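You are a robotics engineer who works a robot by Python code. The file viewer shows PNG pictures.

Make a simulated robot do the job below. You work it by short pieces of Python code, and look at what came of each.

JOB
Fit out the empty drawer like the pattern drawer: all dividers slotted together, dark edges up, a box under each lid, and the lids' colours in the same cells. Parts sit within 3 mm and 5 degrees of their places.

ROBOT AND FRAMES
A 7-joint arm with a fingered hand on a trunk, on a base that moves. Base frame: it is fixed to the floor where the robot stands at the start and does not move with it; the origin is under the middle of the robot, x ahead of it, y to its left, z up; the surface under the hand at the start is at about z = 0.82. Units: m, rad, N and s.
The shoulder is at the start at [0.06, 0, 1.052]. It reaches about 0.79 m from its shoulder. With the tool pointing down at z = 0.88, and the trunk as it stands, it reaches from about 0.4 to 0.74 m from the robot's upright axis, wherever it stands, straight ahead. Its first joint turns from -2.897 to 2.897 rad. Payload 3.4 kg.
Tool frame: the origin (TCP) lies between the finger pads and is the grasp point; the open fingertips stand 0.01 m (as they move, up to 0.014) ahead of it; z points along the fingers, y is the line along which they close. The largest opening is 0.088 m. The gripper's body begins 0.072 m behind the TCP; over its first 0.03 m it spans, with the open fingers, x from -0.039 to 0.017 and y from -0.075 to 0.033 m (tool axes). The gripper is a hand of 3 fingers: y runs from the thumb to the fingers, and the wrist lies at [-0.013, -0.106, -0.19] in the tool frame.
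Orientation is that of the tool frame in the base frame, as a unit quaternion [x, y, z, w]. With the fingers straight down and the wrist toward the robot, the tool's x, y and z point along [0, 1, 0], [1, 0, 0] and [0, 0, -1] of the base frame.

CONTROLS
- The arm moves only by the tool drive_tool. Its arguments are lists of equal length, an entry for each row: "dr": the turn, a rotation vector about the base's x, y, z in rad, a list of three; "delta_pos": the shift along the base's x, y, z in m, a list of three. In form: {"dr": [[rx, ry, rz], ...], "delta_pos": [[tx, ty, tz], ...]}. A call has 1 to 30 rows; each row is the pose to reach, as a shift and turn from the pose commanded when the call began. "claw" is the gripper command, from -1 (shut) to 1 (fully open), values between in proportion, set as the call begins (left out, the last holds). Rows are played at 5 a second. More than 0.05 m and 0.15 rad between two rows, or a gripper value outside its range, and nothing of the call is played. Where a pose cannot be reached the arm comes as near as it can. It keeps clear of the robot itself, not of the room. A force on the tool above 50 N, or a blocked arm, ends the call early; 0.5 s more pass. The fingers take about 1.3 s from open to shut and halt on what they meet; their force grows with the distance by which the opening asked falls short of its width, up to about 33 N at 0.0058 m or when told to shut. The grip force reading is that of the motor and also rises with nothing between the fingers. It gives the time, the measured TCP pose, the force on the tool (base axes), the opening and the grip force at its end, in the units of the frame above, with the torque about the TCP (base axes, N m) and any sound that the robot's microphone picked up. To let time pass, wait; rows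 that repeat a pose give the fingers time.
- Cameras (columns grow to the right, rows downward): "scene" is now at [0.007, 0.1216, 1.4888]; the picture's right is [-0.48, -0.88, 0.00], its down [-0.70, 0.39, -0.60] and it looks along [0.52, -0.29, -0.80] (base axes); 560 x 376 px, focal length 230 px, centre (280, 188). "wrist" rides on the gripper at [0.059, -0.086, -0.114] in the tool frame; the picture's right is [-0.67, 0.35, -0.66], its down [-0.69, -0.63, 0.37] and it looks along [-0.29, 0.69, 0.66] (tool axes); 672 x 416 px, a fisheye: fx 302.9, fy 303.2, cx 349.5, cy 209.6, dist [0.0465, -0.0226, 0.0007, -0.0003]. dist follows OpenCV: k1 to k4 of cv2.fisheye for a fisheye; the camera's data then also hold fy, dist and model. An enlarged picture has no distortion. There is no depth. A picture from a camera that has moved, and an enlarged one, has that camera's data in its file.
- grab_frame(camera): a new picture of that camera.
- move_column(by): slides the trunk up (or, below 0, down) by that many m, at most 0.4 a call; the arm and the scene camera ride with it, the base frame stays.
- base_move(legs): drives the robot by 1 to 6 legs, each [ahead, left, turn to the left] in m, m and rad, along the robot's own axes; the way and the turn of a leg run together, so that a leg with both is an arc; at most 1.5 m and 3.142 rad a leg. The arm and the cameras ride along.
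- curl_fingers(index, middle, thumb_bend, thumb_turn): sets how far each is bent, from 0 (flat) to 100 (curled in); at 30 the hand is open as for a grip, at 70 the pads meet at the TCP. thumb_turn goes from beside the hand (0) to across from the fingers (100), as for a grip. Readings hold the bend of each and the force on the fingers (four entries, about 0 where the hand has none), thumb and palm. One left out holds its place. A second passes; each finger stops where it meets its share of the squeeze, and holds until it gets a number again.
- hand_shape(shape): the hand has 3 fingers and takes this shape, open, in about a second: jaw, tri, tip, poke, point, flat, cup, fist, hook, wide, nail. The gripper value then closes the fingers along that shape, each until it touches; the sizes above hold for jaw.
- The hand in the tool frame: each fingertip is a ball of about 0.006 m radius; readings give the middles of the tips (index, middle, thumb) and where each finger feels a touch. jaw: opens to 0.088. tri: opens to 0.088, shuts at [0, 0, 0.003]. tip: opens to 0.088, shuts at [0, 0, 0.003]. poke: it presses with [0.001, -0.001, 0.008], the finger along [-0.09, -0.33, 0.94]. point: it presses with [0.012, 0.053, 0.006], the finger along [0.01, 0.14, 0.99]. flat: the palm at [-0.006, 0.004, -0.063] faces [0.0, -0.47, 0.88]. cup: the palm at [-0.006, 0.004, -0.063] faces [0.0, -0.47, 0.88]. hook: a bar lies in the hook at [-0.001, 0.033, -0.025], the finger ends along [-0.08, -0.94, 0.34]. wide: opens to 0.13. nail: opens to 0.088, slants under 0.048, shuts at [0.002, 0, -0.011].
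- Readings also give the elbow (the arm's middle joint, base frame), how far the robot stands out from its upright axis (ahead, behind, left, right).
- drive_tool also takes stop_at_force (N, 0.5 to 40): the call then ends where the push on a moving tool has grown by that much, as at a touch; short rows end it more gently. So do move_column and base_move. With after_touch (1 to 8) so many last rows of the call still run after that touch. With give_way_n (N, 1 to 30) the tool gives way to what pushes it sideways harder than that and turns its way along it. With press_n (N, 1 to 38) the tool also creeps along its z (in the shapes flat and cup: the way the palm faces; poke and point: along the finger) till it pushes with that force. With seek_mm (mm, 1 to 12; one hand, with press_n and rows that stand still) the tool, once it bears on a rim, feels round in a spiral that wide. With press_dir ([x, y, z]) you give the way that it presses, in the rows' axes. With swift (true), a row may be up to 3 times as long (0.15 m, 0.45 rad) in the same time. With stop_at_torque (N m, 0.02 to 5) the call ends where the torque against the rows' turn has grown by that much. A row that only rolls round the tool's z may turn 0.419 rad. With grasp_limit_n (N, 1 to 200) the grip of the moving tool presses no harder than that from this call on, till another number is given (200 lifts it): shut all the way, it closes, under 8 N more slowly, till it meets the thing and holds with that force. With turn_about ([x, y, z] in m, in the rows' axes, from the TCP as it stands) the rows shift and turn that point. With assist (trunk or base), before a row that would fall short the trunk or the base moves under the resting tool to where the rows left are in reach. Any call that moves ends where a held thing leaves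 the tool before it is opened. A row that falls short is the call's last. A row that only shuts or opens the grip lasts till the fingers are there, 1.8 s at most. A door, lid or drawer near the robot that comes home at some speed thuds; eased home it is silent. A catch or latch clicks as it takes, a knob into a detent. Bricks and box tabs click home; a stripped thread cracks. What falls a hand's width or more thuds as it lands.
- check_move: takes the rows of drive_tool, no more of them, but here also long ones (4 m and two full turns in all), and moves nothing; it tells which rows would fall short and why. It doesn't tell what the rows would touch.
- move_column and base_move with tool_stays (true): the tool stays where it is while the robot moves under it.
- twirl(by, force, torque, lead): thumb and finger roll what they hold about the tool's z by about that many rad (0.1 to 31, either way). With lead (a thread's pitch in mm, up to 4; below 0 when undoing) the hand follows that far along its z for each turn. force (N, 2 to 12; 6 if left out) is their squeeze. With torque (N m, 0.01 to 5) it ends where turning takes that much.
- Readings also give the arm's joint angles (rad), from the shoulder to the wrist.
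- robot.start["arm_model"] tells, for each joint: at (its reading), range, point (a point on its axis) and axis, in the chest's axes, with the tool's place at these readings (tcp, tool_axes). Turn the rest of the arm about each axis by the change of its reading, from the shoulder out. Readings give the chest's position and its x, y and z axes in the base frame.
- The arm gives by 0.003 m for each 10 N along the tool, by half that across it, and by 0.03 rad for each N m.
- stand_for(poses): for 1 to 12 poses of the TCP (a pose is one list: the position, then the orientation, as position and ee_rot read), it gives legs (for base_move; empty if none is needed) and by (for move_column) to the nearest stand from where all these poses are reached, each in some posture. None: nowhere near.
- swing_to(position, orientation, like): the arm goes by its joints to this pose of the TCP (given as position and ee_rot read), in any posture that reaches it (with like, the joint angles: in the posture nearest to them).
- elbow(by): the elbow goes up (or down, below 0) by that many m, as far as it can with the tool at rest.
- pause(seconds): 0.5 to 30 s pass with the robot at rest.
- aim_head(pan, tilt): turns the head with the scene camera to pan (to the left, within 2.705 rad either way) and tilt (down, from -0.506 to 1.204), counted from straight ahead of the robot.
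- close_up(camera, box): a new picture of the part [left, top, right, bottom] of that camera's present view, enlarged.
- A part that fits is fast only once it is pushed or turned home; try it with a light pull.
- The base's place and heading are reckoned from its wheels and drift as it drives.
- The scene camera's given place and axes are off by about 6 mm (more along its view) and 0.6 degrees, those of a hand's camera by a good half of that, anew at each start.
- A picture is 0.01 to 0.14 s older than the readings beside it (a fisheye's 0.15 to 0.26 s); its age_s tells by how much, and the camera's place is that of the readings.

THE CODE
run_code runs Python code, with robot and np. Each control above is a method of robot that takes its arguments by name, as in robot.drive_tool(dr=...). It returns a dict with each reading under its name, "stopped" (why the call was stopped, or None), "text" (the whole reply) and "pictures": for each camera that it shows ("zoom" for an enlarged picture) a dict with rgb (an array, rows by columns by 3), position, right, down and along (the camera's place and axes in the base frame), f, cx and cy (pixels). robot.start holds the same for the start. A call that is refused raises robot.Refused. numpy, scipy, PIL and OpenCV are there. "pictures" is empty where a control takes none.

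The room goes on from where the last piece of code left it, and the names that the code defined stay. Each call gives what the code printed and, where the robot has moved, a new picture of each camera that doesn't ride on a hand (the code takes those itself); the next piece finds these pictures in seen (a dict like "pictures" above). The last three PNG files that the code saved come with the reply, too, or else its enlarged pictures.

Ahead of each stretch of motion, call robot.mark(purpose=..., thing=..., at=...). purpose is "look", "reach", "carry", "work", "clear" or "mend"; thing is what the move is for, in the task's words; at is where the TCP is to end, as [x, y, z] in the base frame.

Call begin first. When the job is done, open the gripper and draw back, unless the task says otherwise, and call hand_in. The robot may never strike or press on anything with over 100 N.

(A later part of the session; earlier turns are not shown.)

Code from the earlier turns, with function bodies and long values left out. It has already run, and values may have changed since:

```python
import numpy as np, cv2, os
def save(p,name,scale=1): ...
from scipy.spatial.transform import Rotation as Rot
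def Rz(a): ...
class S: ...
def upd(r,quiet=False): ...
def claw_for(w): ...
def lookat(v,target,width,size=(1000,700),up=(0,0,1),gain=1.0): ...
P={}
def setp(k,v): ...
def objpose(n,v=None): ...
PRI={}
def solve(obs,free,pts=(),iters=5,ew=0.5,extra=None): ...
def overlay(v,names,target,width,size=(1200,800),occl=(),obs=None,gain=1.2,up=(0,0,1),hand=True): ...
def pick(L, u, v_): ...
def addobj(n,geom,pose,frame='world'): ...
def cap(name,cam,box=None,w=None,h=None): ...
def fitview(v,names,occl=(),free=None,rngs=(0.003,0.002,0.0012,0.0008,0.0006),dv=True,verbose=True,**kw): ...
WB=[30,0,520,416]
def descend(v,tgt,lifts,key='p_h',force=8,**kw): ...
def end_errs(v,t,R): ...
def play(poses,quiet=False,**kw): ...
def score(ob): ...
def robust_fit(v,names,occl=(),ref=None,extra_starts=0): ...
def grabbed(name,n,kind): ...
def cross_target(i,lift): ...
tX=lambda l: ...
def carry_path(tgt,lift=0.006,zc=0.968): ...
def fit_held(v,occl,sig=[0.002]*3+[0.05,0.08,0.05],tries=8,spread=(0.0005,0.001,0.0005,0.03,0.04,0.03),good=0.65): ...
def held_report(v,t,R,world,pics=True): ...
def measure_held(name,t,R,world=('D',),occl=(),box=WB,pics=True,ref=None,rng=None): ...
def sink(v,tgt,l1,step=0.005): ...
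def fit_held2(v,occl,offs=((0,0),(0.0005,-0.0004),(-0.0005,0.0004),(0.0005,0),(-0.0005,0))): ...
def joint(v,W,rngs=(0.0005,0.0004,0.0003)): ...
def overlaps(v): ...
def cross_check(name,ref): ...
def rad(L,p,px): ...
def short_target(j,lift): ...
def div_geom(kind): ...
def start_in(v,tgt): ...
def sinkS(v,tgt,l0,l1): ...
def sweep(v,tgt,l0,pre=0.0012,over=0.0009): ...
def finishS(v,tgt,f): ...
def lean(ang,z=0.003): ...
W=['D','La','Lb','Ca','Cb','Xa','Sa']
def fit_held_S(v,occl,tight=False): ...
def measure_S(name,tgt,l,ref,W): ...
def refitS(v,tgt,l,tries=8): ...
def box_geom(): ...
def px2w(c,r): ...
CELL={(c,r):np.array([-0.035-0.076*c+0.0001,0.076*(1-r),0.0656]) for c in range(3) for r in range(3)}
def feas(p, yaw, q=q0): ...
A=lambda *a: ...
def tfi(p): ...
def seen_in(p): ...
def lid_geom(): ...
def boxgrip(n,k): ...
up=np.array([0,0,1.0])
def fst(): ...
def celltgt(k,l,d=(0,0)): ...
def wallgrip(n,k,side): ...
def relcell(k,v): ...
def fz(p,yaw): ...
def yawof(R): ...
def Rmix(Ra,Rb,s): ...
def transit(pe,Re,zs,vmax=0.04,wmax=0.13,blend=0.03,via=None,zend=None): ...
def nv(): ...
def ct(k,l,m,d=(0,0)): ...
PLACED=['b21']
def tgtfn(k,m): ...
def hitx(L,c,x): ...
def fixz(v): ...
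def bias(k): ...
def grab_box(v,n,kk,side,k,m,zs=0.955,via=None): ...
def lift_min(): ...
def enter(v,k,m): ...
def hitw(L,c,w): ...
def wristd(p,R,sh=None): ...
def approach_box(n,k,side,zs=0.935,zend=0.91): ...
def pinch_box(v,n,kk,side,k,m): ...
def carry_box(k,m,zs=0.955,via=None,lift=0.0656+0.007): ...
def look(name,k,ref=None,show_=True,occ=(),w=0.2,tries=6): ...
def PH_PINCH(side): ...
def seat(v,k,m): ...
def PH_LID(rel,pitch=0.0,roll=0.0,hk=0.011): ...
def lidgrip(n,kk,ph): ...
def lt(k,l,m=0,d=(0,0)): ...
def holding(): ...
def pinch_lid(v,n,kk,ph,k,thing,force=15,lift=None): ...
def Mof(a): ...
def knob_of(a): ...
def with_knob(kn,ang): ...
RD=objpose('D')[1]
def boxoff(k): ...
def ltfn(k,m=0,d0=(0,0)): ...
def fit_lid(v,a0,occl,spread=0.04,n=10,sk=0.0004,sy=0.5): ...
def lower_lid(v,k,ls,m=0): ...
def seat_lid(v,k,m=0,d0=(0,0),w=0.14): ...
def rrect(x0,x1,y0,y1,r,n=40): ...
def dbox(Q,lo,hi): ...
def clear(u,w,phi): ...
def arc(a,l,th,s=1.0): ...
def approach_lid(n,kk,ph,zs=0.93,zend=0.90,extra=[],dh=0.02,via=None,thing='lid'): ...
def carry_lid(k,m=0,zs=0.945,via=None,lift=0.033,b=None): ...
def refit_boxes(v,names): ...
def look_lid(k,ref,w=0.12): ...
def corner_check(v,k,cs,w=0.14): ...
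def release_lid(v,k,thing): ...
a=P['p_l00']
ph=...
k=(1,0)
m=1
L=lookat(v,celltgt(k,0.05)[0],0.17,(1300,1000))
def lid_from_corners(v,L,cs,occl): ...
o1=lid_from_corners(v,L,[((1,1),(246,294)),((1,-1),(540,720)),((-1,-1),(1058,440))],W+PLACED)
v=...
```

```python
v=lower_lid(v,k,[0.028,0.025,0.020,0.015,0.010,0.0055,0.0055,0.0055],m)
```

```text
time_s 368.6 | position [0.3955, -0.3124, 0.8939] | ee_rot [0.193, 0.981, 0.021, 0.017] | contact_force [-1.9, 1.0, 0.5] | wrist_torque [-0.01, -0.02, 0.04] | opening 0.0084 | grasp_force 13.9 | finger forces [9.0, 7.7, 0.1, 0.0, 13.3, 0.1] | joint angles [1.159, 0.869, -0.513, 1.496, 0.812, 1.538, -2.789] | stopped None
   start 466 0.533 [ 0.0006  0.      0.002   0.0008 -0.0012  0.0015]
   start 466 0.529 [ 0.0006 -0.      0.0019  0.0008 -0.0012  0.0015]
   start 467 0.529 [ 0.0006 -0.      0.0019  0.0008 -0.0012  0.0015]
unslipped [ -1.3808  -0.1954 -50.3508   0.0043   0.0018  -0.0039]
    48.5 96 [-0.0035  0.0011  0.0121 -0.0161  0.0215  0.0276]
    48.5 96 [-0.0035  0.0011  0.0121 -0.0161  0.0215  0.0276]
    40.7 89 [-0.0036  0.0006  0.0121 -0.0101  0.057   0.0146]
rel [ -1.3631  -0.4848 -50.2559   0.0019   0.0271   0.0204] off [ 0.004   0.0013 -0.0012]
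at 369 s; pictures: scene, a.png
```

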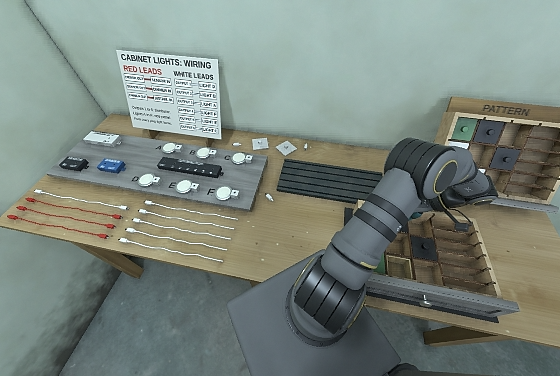

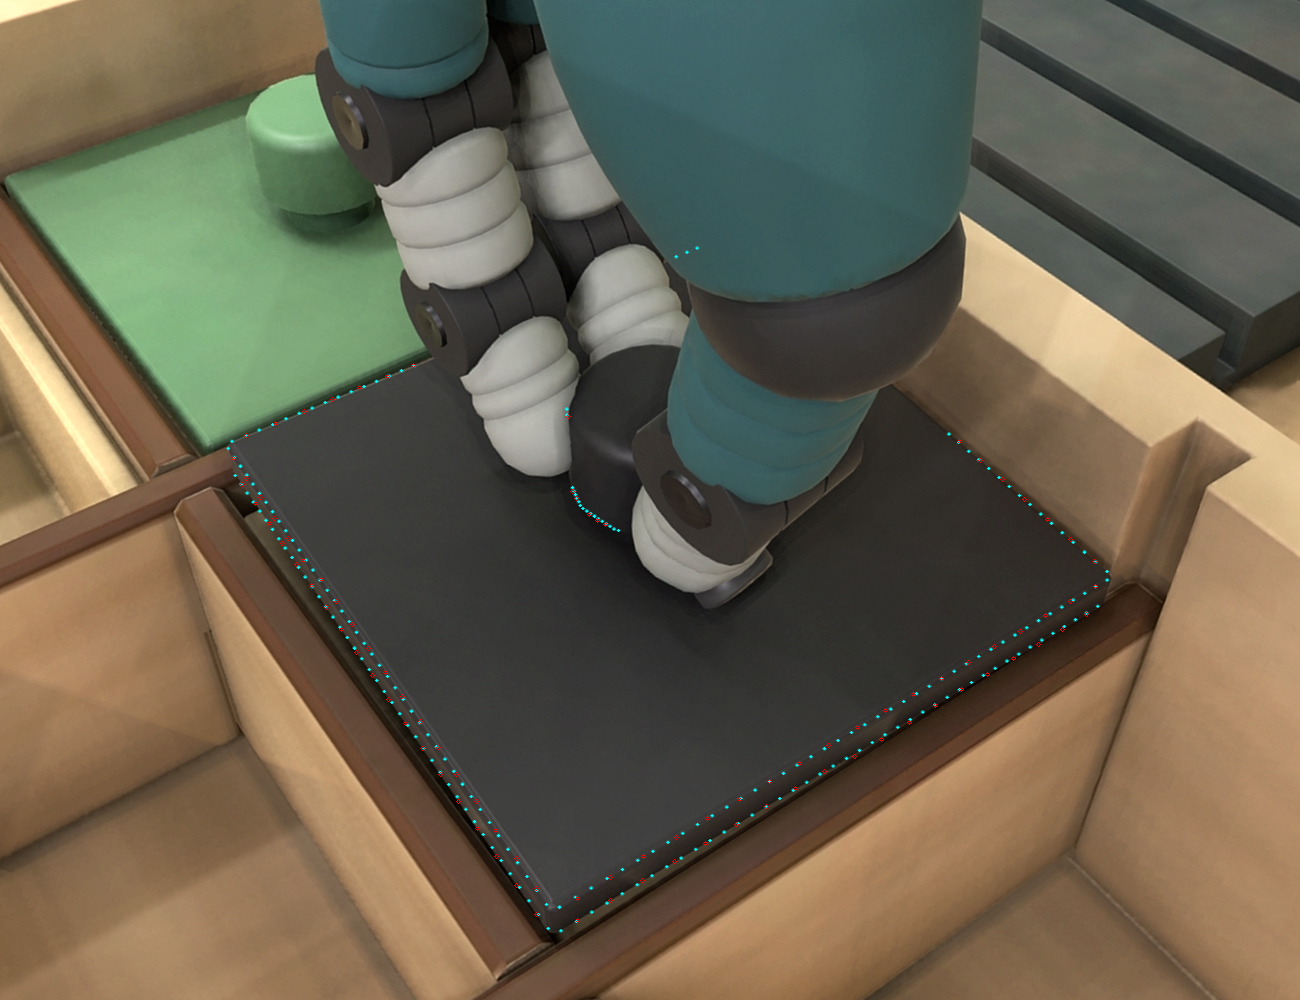

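```python
def seat_lid(v,k,m=0,d0=(0,0),w=0.14):
    r=descend(v,ltfn(k,m,d0),[0.005,0.004,0.0028,0.0014,0.0,-0.001,-0.0013,-0.0013,-0.0013],force=5);fst()
    v=look_lid(k,v,w=w);a=relcell(k,v);t,R=objpose('D')
    ims2=[lookat(v,t+R@(CELL[k]+[c[0]*0.034,c[1]*0.034,-0.045]),0.03,(450,450),gain=2.0)['rgb'] for c in [(1,-1),(-1,-1),(-1,1),(1,1)]]
    for im in ims2: cv2.drawMarker(im,(225,225),(255,0,0),cv2.MARKER_CROSS,12,1)
    save(np.hstack(ims2),'b.png')
    return v,(abs(a[2]+44.4)<0.9 and np.abs(a[3:5]).max()<0.025)
v,ok=seat_lid(v,k,m);print(ok)
```

```text
time_s 371.0 | position [0.3958, -0.3089, 0.8879] | ee_rot [0.184, 0.983, 0.008, 0.018] | contact_force [0.1, 6.1, 0.8] | wrist_torque [0.01, -0.04, 0.04] | opening 0.0074 | grasp_force 19.8 | finger forces [0.0, 6.7, 0.0, 0.0, 0.0, 0.1] | joint angles [1.143, 0.86, -0.511, 1.525, 0.803, 1.497, -2.81] | stopped stopped in row 9: the force on the tool changed by as much as was asked; the commanded pose now lies on the row's line, as far along as the tool got
STOPPED stopped in row 9: the force on the tool changed by as much as was asked; the commanded pose now lies on the row's line, as far along as the tool got
{'touch': [None, [-0.008, 0.0064, 0.0031], None], 'finger forces': [0.0, 6.7, 0.0, 0.0, 0.0, 0.1], 'opening': 0.0074, 'grasp_force': 19.8, 'mean force': [-3.97, 2.7, 2.61], 'fingertips': [[0.0043, 0.0069, 0.0024], [-0.009, 0.01, 0.003], [0.008, 0.0025, -0.0009]]}
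   start 426 0.598 [0.     0.0004 0.0011 0.0008 0.0004 0.0012]
   start 374 0.695 [-0.0012 -0.0005  0.0011  0.0008  0.0009  0.0012]
   start 373 0.694 [-0.0012 -0.0005  0.0011  0.0008  0.0009  0.0012]
unslipped [  2.1579  -1.0397 -43.1291  -0.0032   0.0009   0.0009]
    24.9 36 [-0.0041 -0.0002  0.0122  0.0006  0.0881 -0.0154]
    21.2 33 [-0.0041 -0.0003  0.0122  0.0047  0.0897 -0.024 ]
    10.7 29 [-0.0044  0.0003  0.0122  0.0176  0.0464 -0.0572]
rel [  0.8493  -0.5392 -43.026   -0.0452  -0.0655   0.0191] off [ 0.0051  0.0035 -0.0017]
False
at 371 s; pictures: scene, a.png, b.png
```

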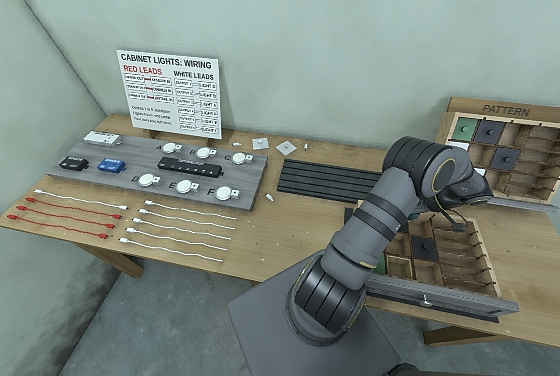

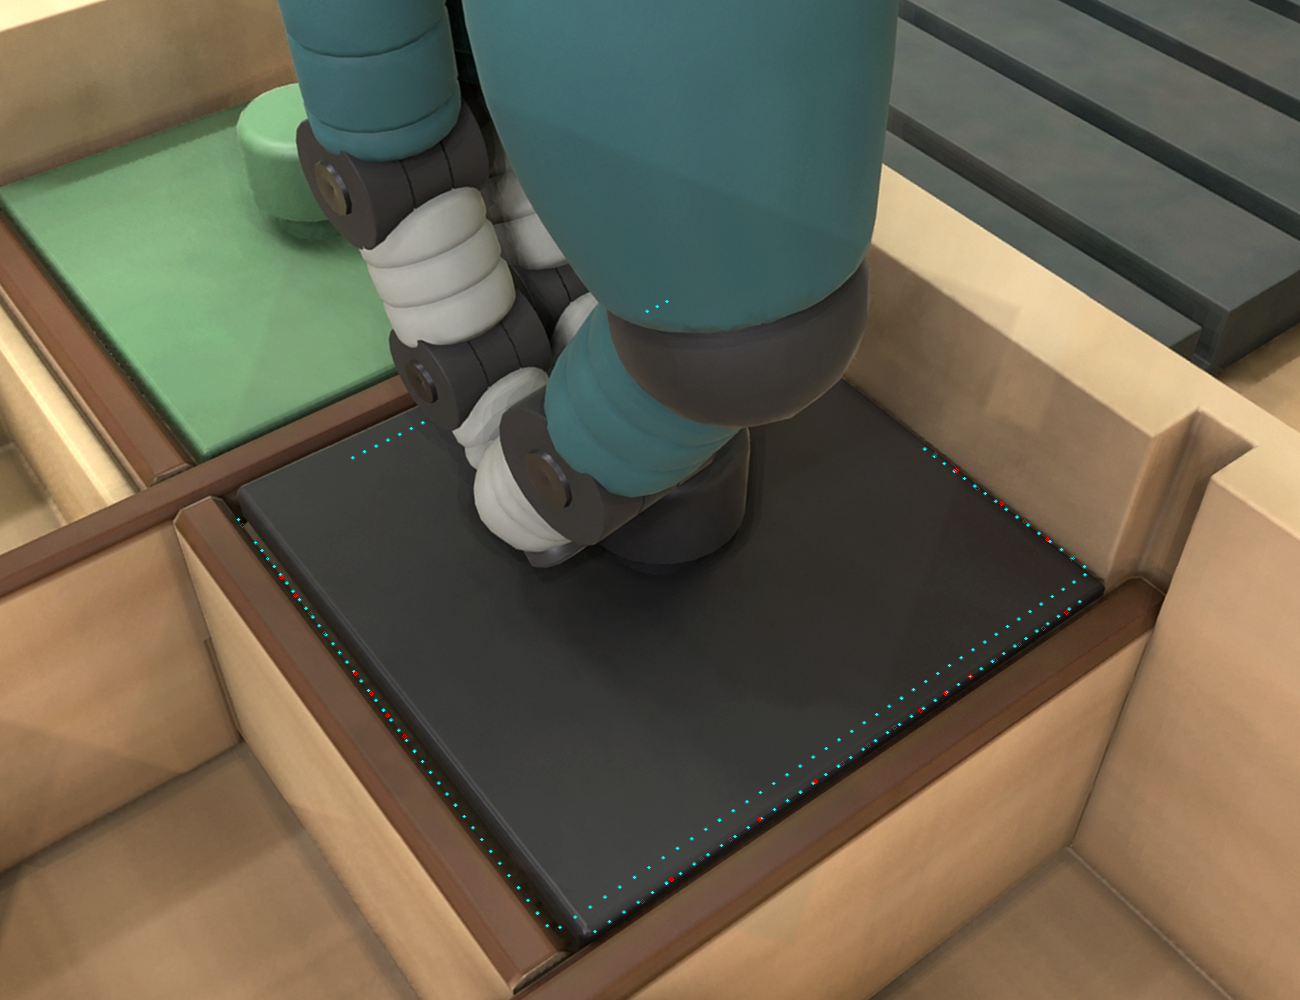

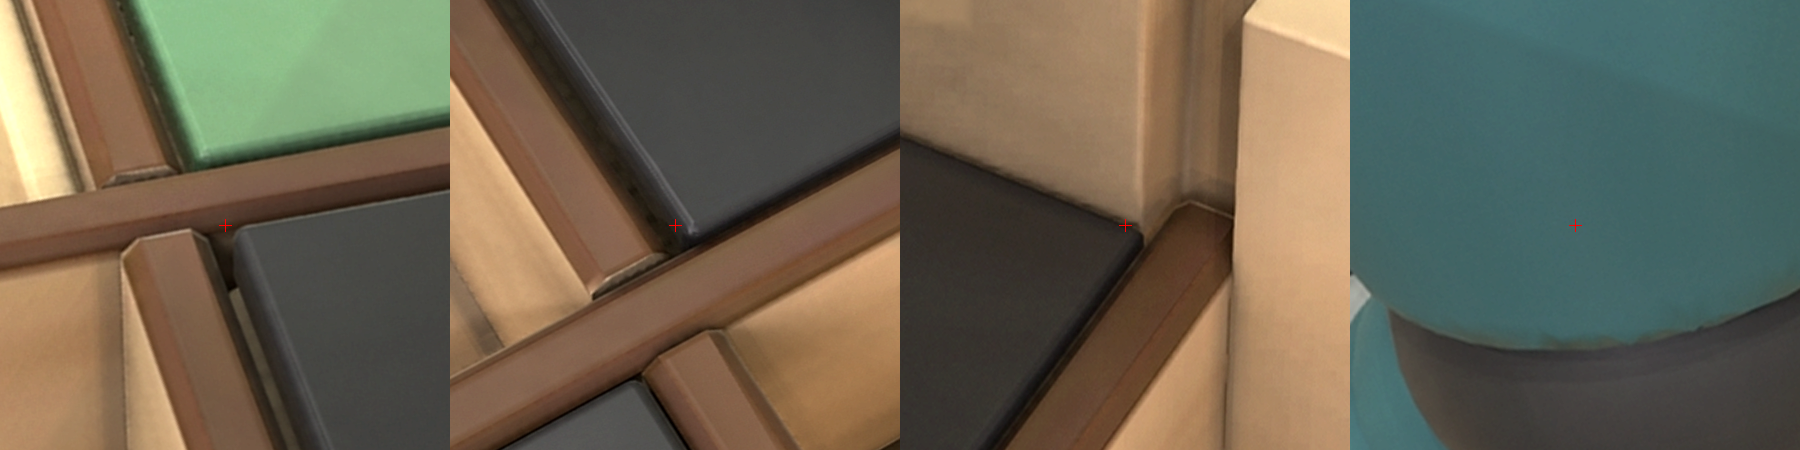

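```python
print(S.last['bend'])
robot.mark(purpose='clear',thing='dark lid',at=[float(x) for x in S.p+up*0.025])
r=upd(robot.curl_fingers(index=55,middle=55));fst()
r=play([(S.p+up*0.006,S.R),(S.p+up*0.016,S.R),(S.p+up*0.024,S.R),(S.p+up*0.025,S.R)],quiet=True);fst()
v2=cap(nv(),'wrist',WB);n='l%d%d'%k
addobj(n,lid_geom,[*(CELL[k]-[0,0,0.0443]),0,0,0],'D');PLACED.append(n)
ob=robust_fit(v2,W,occl=PLACED)
o1=fitview(v2,[n],occl=W,free={'p_'+n:[0.001,0.001,0.002,0.02,0.02,0.02]},dv=False,rngs=(0.0012,0.0008,0.0006,0.0005),thr=2.5);print((P['p_'+n][:3]-CELL[k])*1000)
save(overlay(v2,[n],celltgt(k,0.045)[0],0.13,(1300,1000),obs=o1,occl=W,gain=2.0),'b.png')
```

```text
[70.0, 67.0, 71.0, 98.0]
time_s 371.9 | position [0.3953, -0.3101, 0.8877] | ee_rot [0.184, 0.983, 0.007, 0.019] | contact_force [0.1, 1.1, 0.1] | wrist_torque [-0.02, -0.06, -0.02] | opening 0.0002 | grasp_force 0.1 | finger forces [0.0, 0.0, 0.0, 0.0, 0.1, 0.0] | joint angles [1.145, 0.864, -0.513, 1.52, 0.803, 1.497, -2.81] | stopped None
{'touch': None, 'finger forces': [0.0, 0.0, 0.0, 0.0, 0.1, 0.0], 'opening': 0.0002, 'grasp_force': 0.1, 'mean force': [-1.1, 1.5, 0.24], 'fingertips': [[0.0045, 0.0224, 0.0028], [-0.0091, 0.0231, 0.0035], [0.0039, 0.015, -0.008]]}
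{'touch': None, 'finger forces': [0.1, 0.0, 0.0, 0.0, 0.1, 0.0], 'opening': 0.0002, 'grasp_force': 0.1, 'mean force': None, 'fingertips': [[0.0043, 0.0224, 0.003], [-0.0091, 0.0231, 0.0035], [0.0039, 0.015, -0.008]]}
   start 201 0.931 [ 0.0237 -0.0064 -0.0001  0.0002 -0.0019 -0.0014]
   start 390 0.692 [-0.0031 -0.      0.0013  0.0014  0.0021 -0.0029]
   start 396 0.677 [-0.0031 -0.0002  0.0014  0.0014  0.0021 -0.0029]
w123 (111, 0.34792809042413997, 1.0) {'l10': 111}
p_l10      [-0.1114  0.0765  0.0213 -0.0027 -0.0055  0.0037] +- [0.0002 0.0001 0.0003 0.0029 0.0058 0.0052]
[ -0.5431   0.4699 -44.2733]
at 373 s; pictures: scene, b.png
```

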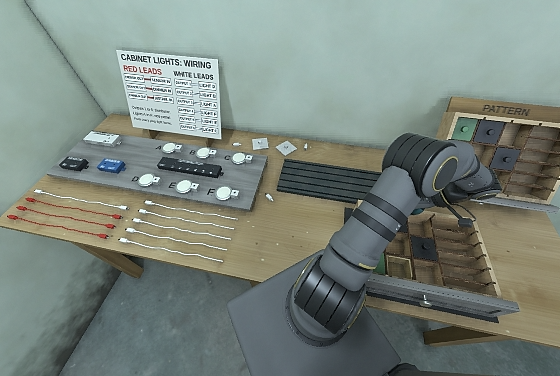

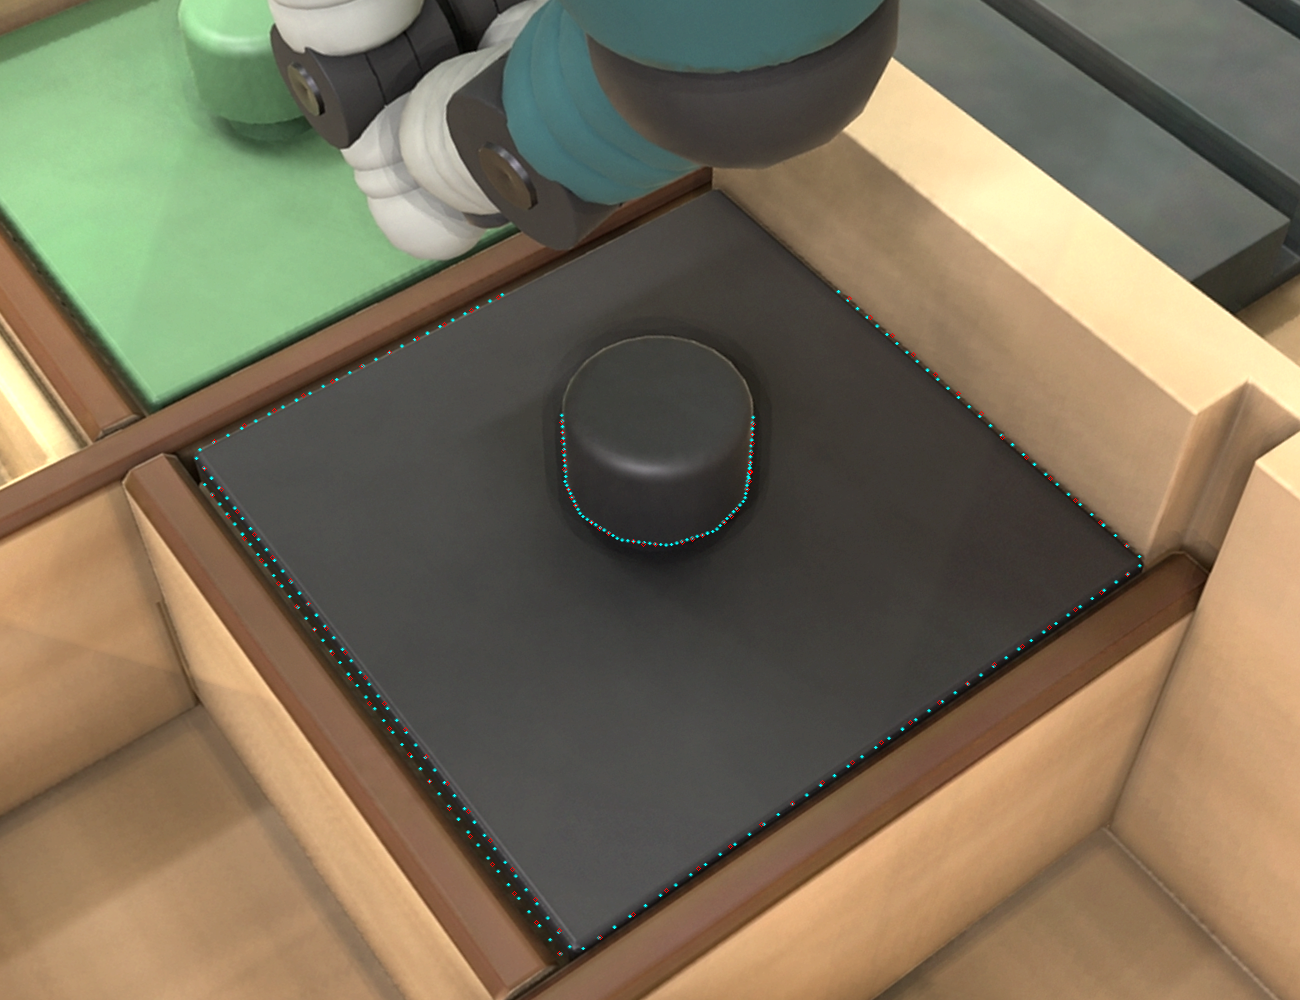

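```python
def PH_LID(rel,pitch=0.0,roll=0.0,hk=0.0115):
    M=Rot.from_rotvec([pitch,roll,0]).as_matrix()@Rz(rel)
    yaw=np.arctan2(M[1,0],M[0,0])
    for _ in range(6):
        rv=Rot.from_matrix(Rz(-yaw)@M).as_rotvec();yaw+=rv[2]
    return np.r_[np.array([-0.0005,-0.0004,0.0028])+M@[0,0,hk],yaw,rv[0],rv[1]]
OFF=np.array([0.0048,0.0019,-0.0005])
S.p=S.p+0
ph=PH_LID(0.88,0.06,0.0)
v=approach_lid('Wb',0,ph,zs=0.928,zend=0.895,thing='white lid')
sv=cap('s12','scene',[340,180,520,320],45,35);setp('dv_s12',P['dv_s11'].copy());PRI['dv_s12']=P['dv_s11'].copy()
ob=fitview(sv,W,occl=PLACED,rngs=(0.002,0.0012,0.0008))
save(overlay(sv,W+PLACED,celltgt((1,1),0.05)[0]+RD@[-0.05,0,0],0.46,(1400,1000),hand=False),'b.png')
```

```text
18 yaw -0.15625977357017323 wrist 0.5494486591271096 every row is in reach
fingertips at the last pose, as now bent (base frame): [[0.869, -0.026, 0.881], [0.867, -0.04, 0.881], [0.86, -0.026, 0.892]]
time_s 377.6 | position [0.8452, -0.0268, 0.8629] | ee_rot [0.759, 0.651, 0.021, 0.022] | contact_force [-0.1, 0.0, -0.1] | wrist_torque [0.03, -0.01, 0.03] | opening 0.0296 | grasp_force 0.2 | finger forces [0.1, 0.0, 0.0, 0.0, 0.0, 0.1] | joint angles [0.101, 1.314, -0.724, 0.859, 1.014, 0.494, -0.354] | stopped None
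   start 84 0.201 [ 0.0004  0.0003  0.0015  0.0013  0.001  -0.0003]
w124 (254, 0.23223628179789074, 1.0) {'Wb': 120, 'Wa': 134}
p_Wb       [ 0.8451 -0.0263  0.8284 -1.0373 -0.0002  0.    ] +- [0.0003 0.0002 0.0002 0.0028 0.0018 0.0019]
dv_w124    [-0.0001  0.001   0.0012  0.0016  0.0016 -0.0003] +- [0.0016 0.0019 0.0019 0.0003 0.0004 0.0003]
off [ 0.0063  0.0025 -0.0014] [-0.0009 -0.0035  0.0333  0.8852  0.0347 -0.0488]
s12 (1984, 0.480208325075829, 0.9863911290322581) {'D': 889, 'La': 217, 'Lb': 218, 'Ca': 110, 'Cb': 128, 'Xa': 238, 'Sa': 57, 'Sb': 53, 'Sc': 74}
dv_s12     [-0.0007 -0.0001  0.0019 -0.0002  0.0003 -0.0004] +- [0.0004 0.0004 0.0002 0.0003 0.0003 0.0003]
at 378 s; pictures: scene, a.png, b.png
```

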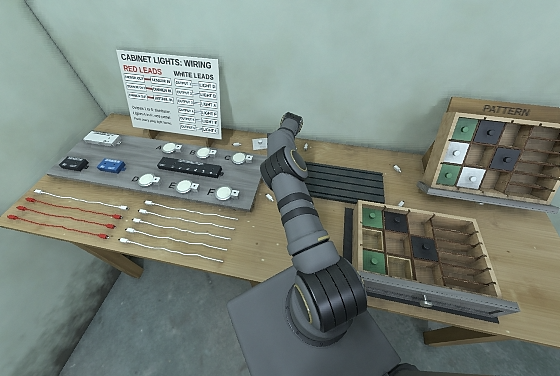

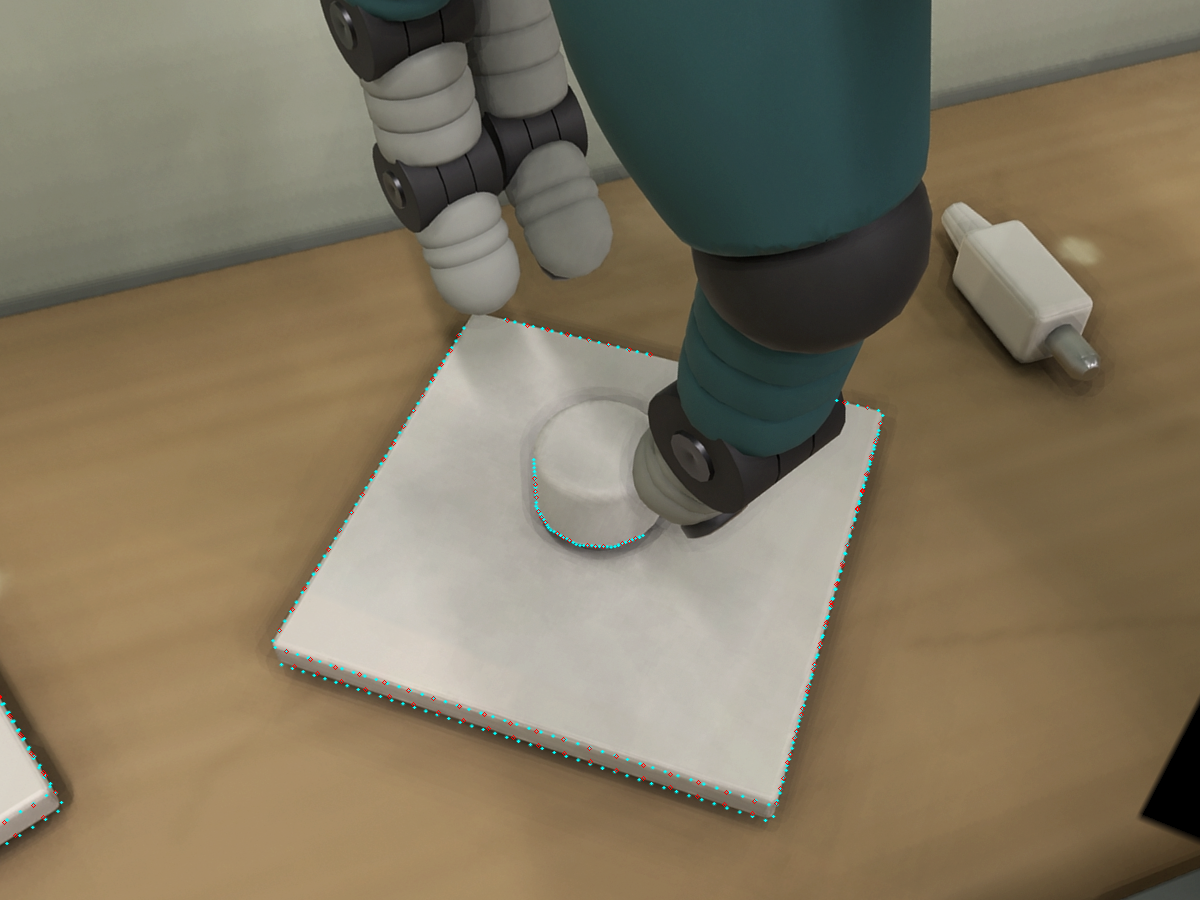

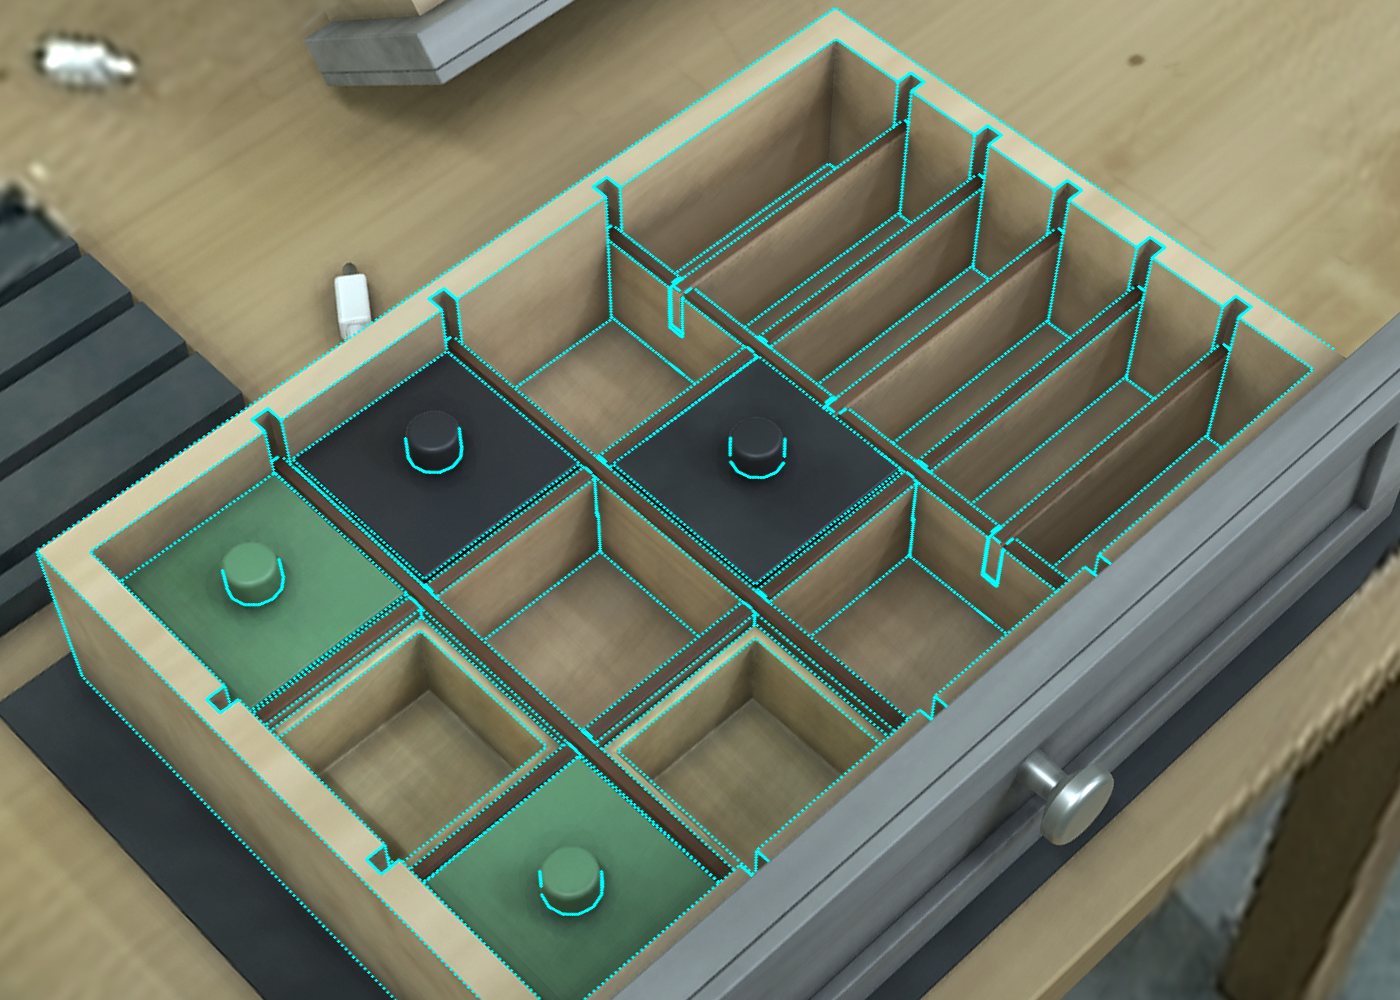

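```python
k=(0,1);m=0
v=pinch_lid(v,'Wb',0,ph,k,'white lid',force=15)
if v is not None:
    print(knob_of(P['p_h']))
    v=carry_lid(k,m,zs=0.942,b=bias(k)*1.8,lift=0.034)
```

```text
corr [-0.0013 -0.0001 -0.0191]
{'touch': [[0.0033, 0.0059, 0.004], [-0.0067, 0.0053, 0.0037], [0.0003, -0.0096, 0.0027]], 'finger forces': [6.8, 2.4, 0.0, 0.0, 9.1, 0.0], 'opening': 0.0095, 'grasp_force': 10.8, 'mean force': [0.0, 0.21, 0.22], 'fingertips': [[0.0053, 0.0092, 0.0038], [-0.0087, 0.009, 0.0034], [0.0001, -0.0133, 0.0028]]}
{'touch': [[0.0035, 0.0065, 0.0035], [-0.0075, 0.0049, 0.0032], [-0.0007, -0.0104, 0.0035]], 'finger forces': [8.5, 3.8, 0.0, 0.1, 12.1, 0.0], 'opening': 0.0077, 'grasp_force': 14.1, 'mean force': None, 'fingertips': [[0.0053, 0.0092, 0.0038], [-0.0087, 0.0073, 0.0031], [-0.0013, -0.0139, 0.0033]]}
held 1 72 104 0.143 [-0.0015 -0.0028  0.0141  0.8521  0.0174 -0.065 ]
nominal [-0.0005 -0.0011  0.0143  0.88    0.0382 -0.0462]
[-0.0012 -0.0021  0.0031]
time_s 386.6 | position [0.356, -0.2152, 0.9255] | ee_rot [0.509, 0.86, 0.032, 0.003] | contact_force [0.1, -0.2, -0.2] | wrist_torque [0.01, -0.01, 0.02] | opening 0.0076 | grasp_force 15.5 | finger forces [10.4, 5.4, 0.0, 0.1, 14.3, 0.0] | joint angles [0.911, 0.37, -0.784, 2.265, 1.031, 1.189, -2.539] | stopped None
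{'touch': [[0.0033, 0.0059, 0.0042], [-0.0068, 0.006, 0.0024], [-0.0014, -0.0084, 0.0036]], 'finger forces': [10.4, 5.4, 0.0, 0.1, 14.3, 0.0], 'opening': 0.0076, 'grasp_force': 15.5, 'mean force': [-0.03, 0.02, -0.43], 'fingertips': [[0.0053, 0.0092, 0.0038], [-0.01, 0.0075, 0.0022], [-0.0011, -0.0132, 0.0017]]}
   start 276 0.523 [ 0.0018 -0.0036  0.0015 -0.     -0.0005  0.0001]
   start 278 0.505 [ 0.0018 -0.0037  0.0015 -0.     -0.0005  0.0001]
   start 278 0.511 [ 0.0018 -0.0037  0.0015 -0.     -0.0005  0.0001]
    77.4 105 [-0.0019 -0.0028  0.014   0.8642  0.0242 -0.0603]
    77.4 105 [-0.0019 -0.0028  0.014   0.8642  0.0242 -0.0603]
    77.4 105 [-0.0019 -0.0028  0.014   0.8642  0.0242 -0.0603]
rel [ -3.6114   0.6629 -77.669    0.0049   0.0084   0.0109] off [ 0.0049  0.0011 -0.0013]
at 387 s; pictures: scene, a.png
```

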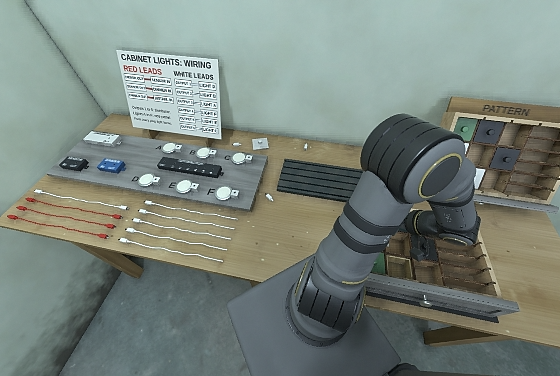

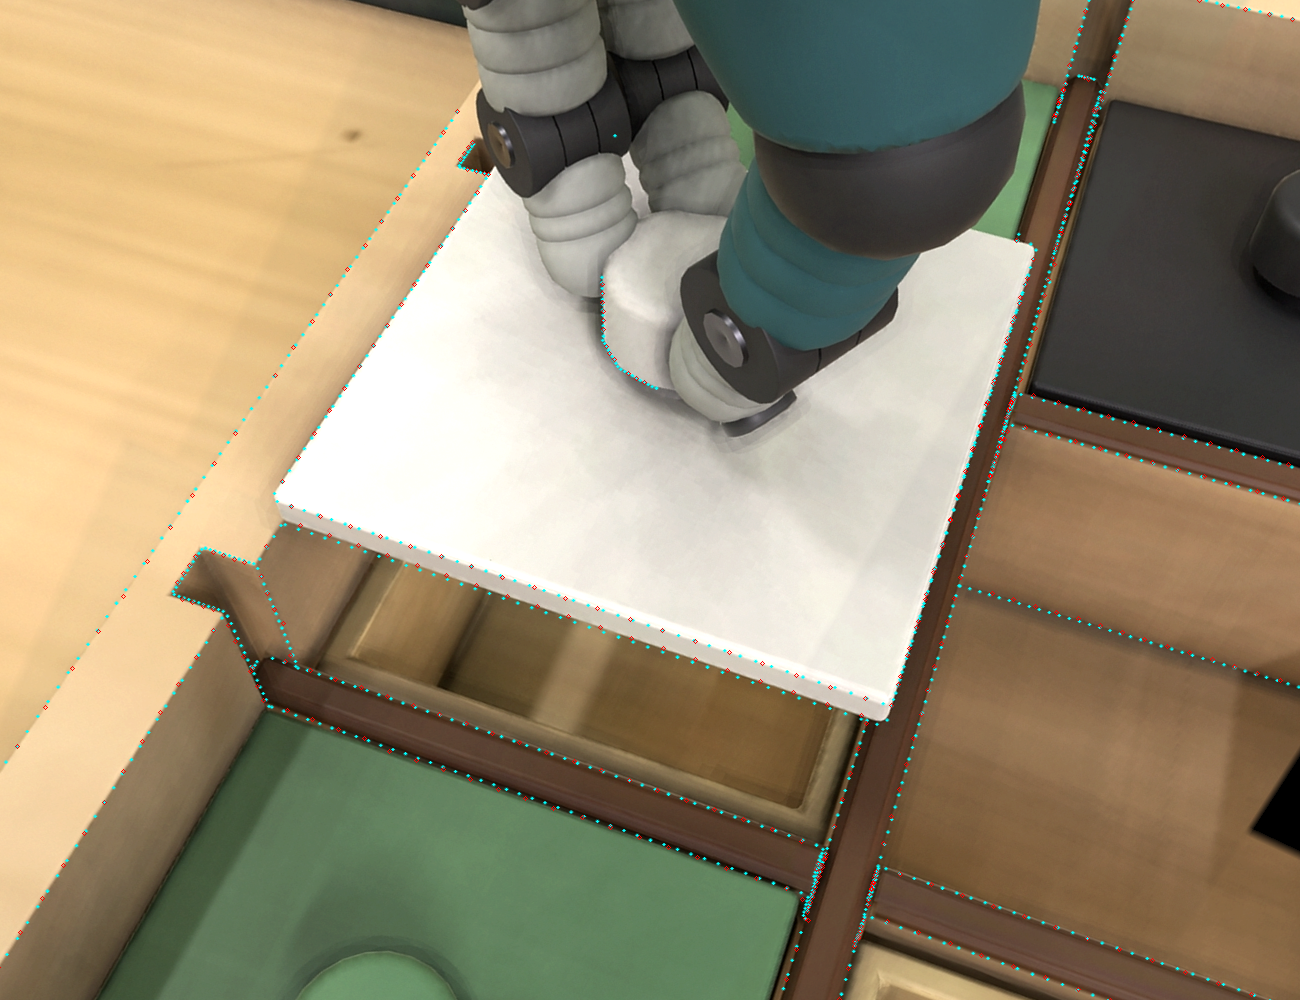

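```python
refit_boxes(v,['b01','b12'])
v=lower_lid(v,k,[0.028,0.025,0.020,0.015,0.010,0.0055,0.0055,0.0055],m)
```

```text
b01 [-0.15 -0.01] -0.002 [0.1518 0.1057]
b12 [ 0.35 -0.62] -0.003 [0.0483 0.061 ]
time_s 388.5 | position [0.3565, -0.2105, 0.8957] | ee_rot [0.506, 0.862, 0.029, 0.006] | contact_force [0.5, 0.0, -0.6] | wrist_torque [0.02, -0.01, 0.01] | opening 0.0078 | grasp_force 15.1 | finger forces [10.2, 5.6, 0.0, 0.0, 14.3, 0.1] | joint angles [0.948, 0.459, -0.731, 2.279, 1.117, 1.159, -2.644] | stopped None
   start 225 0.651 [ 0.0053 -0.0034  0.0013  0.0011  0.0003 -0.0003]
   start 228 0.658 [ 0.0053 -0.0033  0.0012  0.0011  0.0003 -0.0003]
   start 227 0.66 [ 0.0053 -0.0033  0.0012  0.0011  0.0003 -0.0003]
unslipped [  0.1791   1.4074 -50.1774   0.0027   0.0028   0.0022]
    74.6 105 [-0.0024 -0.0026  0.0139  0.8572  0.0241 -0.068 ]
    74.6 105 [-0.0024 -0.0026  0.0139  0.8572  0.0241 -0.068 ]
    74.6 105 [-0.0024 -0.0026  0.0139  0.8572  0.0241 -0.068 ]
rel [  0.0259   1.8619 -50.3417   0.0022  -0.0051  -0.0046] off [ 0.0063  0.0009 -0.001 ]
at 389 s; pictures: scene, a.png
```

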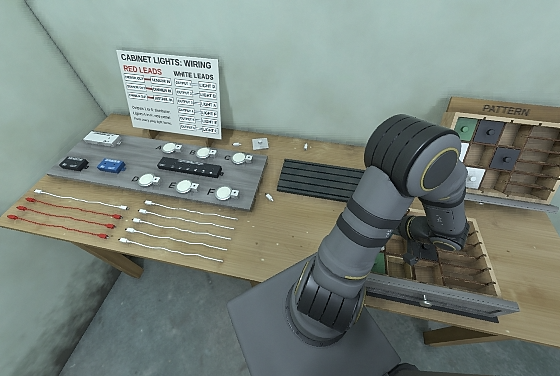

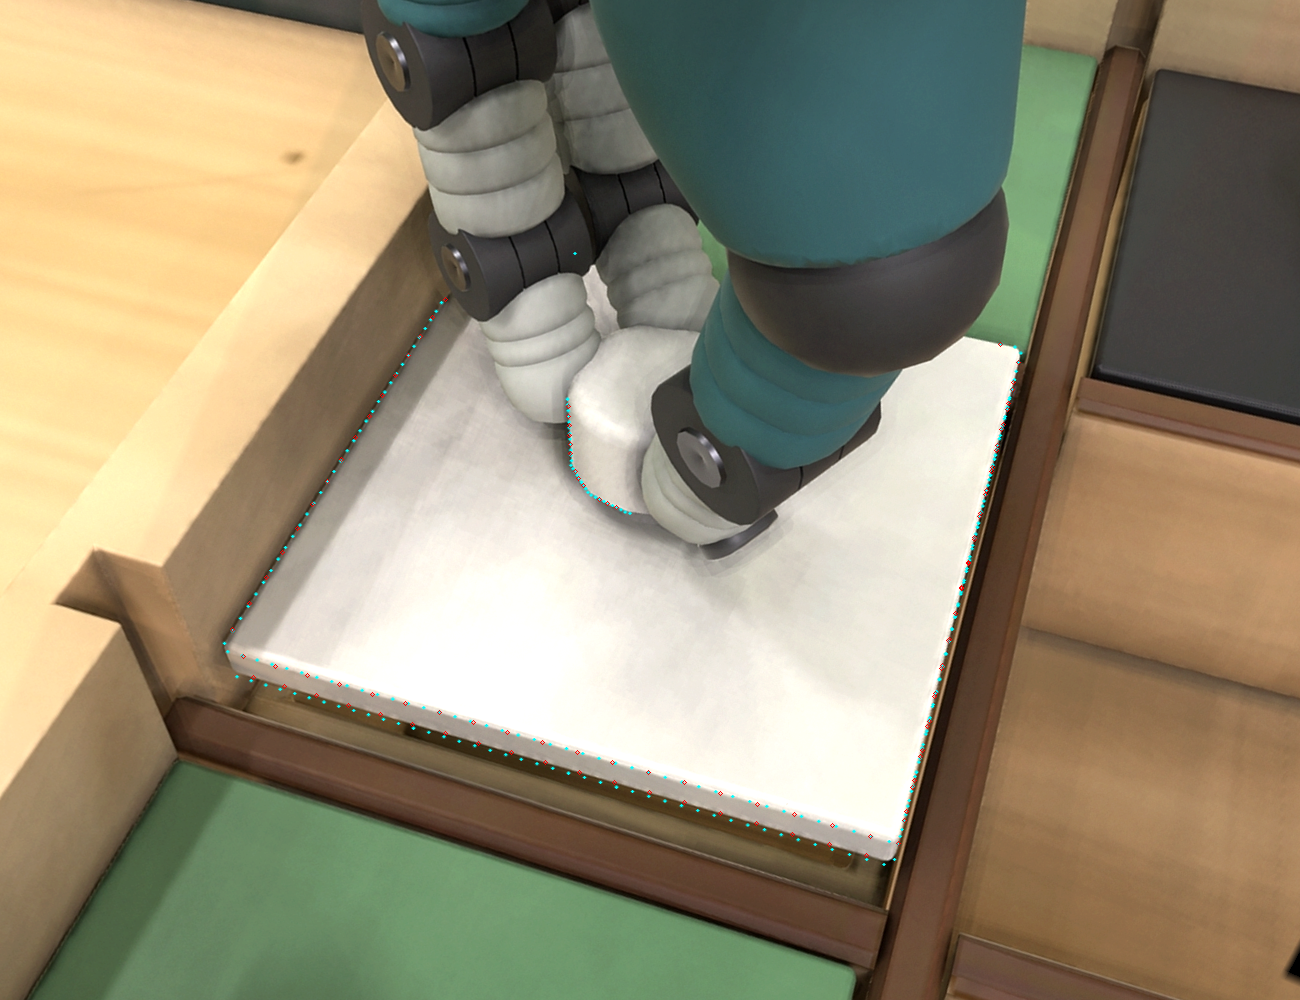

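```python
import inspect
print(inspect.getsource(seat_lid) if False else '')
robot.mark(purpose='carry',thing='white lid',at=[float(x) for x in (S.p+np.array([0,0,-0.006]))])
v,ok=seat_lid(v,k,m)
print(ok)
```

```text
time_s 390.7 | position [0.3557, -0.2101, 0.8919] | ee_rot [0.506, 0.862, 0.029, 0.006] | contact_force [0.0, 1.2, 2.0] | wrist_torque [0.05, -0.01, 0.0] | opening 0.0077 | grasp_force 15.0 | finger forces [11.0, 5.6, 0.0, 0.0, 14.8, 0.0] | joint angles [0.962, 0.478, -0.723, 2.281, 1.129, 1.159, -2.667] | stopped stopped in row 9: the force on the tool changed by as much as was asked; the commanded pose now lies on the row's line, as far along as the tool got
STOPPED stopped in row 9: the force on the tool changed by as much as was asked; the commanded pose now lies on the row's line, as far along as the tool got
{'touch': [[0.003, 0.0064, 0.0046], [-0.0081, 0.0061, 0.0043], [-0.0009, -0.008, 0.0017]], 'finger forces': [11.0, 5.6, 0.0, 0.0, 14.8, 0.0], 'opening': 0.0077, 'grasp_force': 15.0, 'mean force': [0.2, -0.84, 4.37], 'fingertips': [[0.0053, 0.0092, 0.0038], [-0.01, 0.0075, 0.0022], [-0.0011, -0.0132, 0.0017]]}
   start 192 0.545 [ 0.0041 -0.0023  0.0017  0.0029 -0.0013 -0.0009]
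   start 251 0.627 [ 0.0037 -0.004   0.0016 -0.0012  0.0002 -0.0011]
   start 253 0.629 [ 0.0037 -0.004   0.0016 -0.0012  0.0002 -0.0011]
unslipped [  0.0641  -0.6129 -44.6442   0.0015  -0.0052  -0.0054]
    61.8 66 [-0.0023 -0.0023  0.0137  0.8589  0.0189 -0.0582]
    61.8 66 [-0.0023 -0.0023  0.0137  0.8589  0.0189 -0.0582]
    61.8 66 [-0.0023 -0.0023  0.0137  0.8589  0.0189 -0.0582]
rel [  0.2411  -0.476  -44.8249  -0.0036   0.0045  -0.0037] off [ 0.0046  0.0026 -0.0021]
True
at 391 s; pictures: scene, a.png, b.png
```

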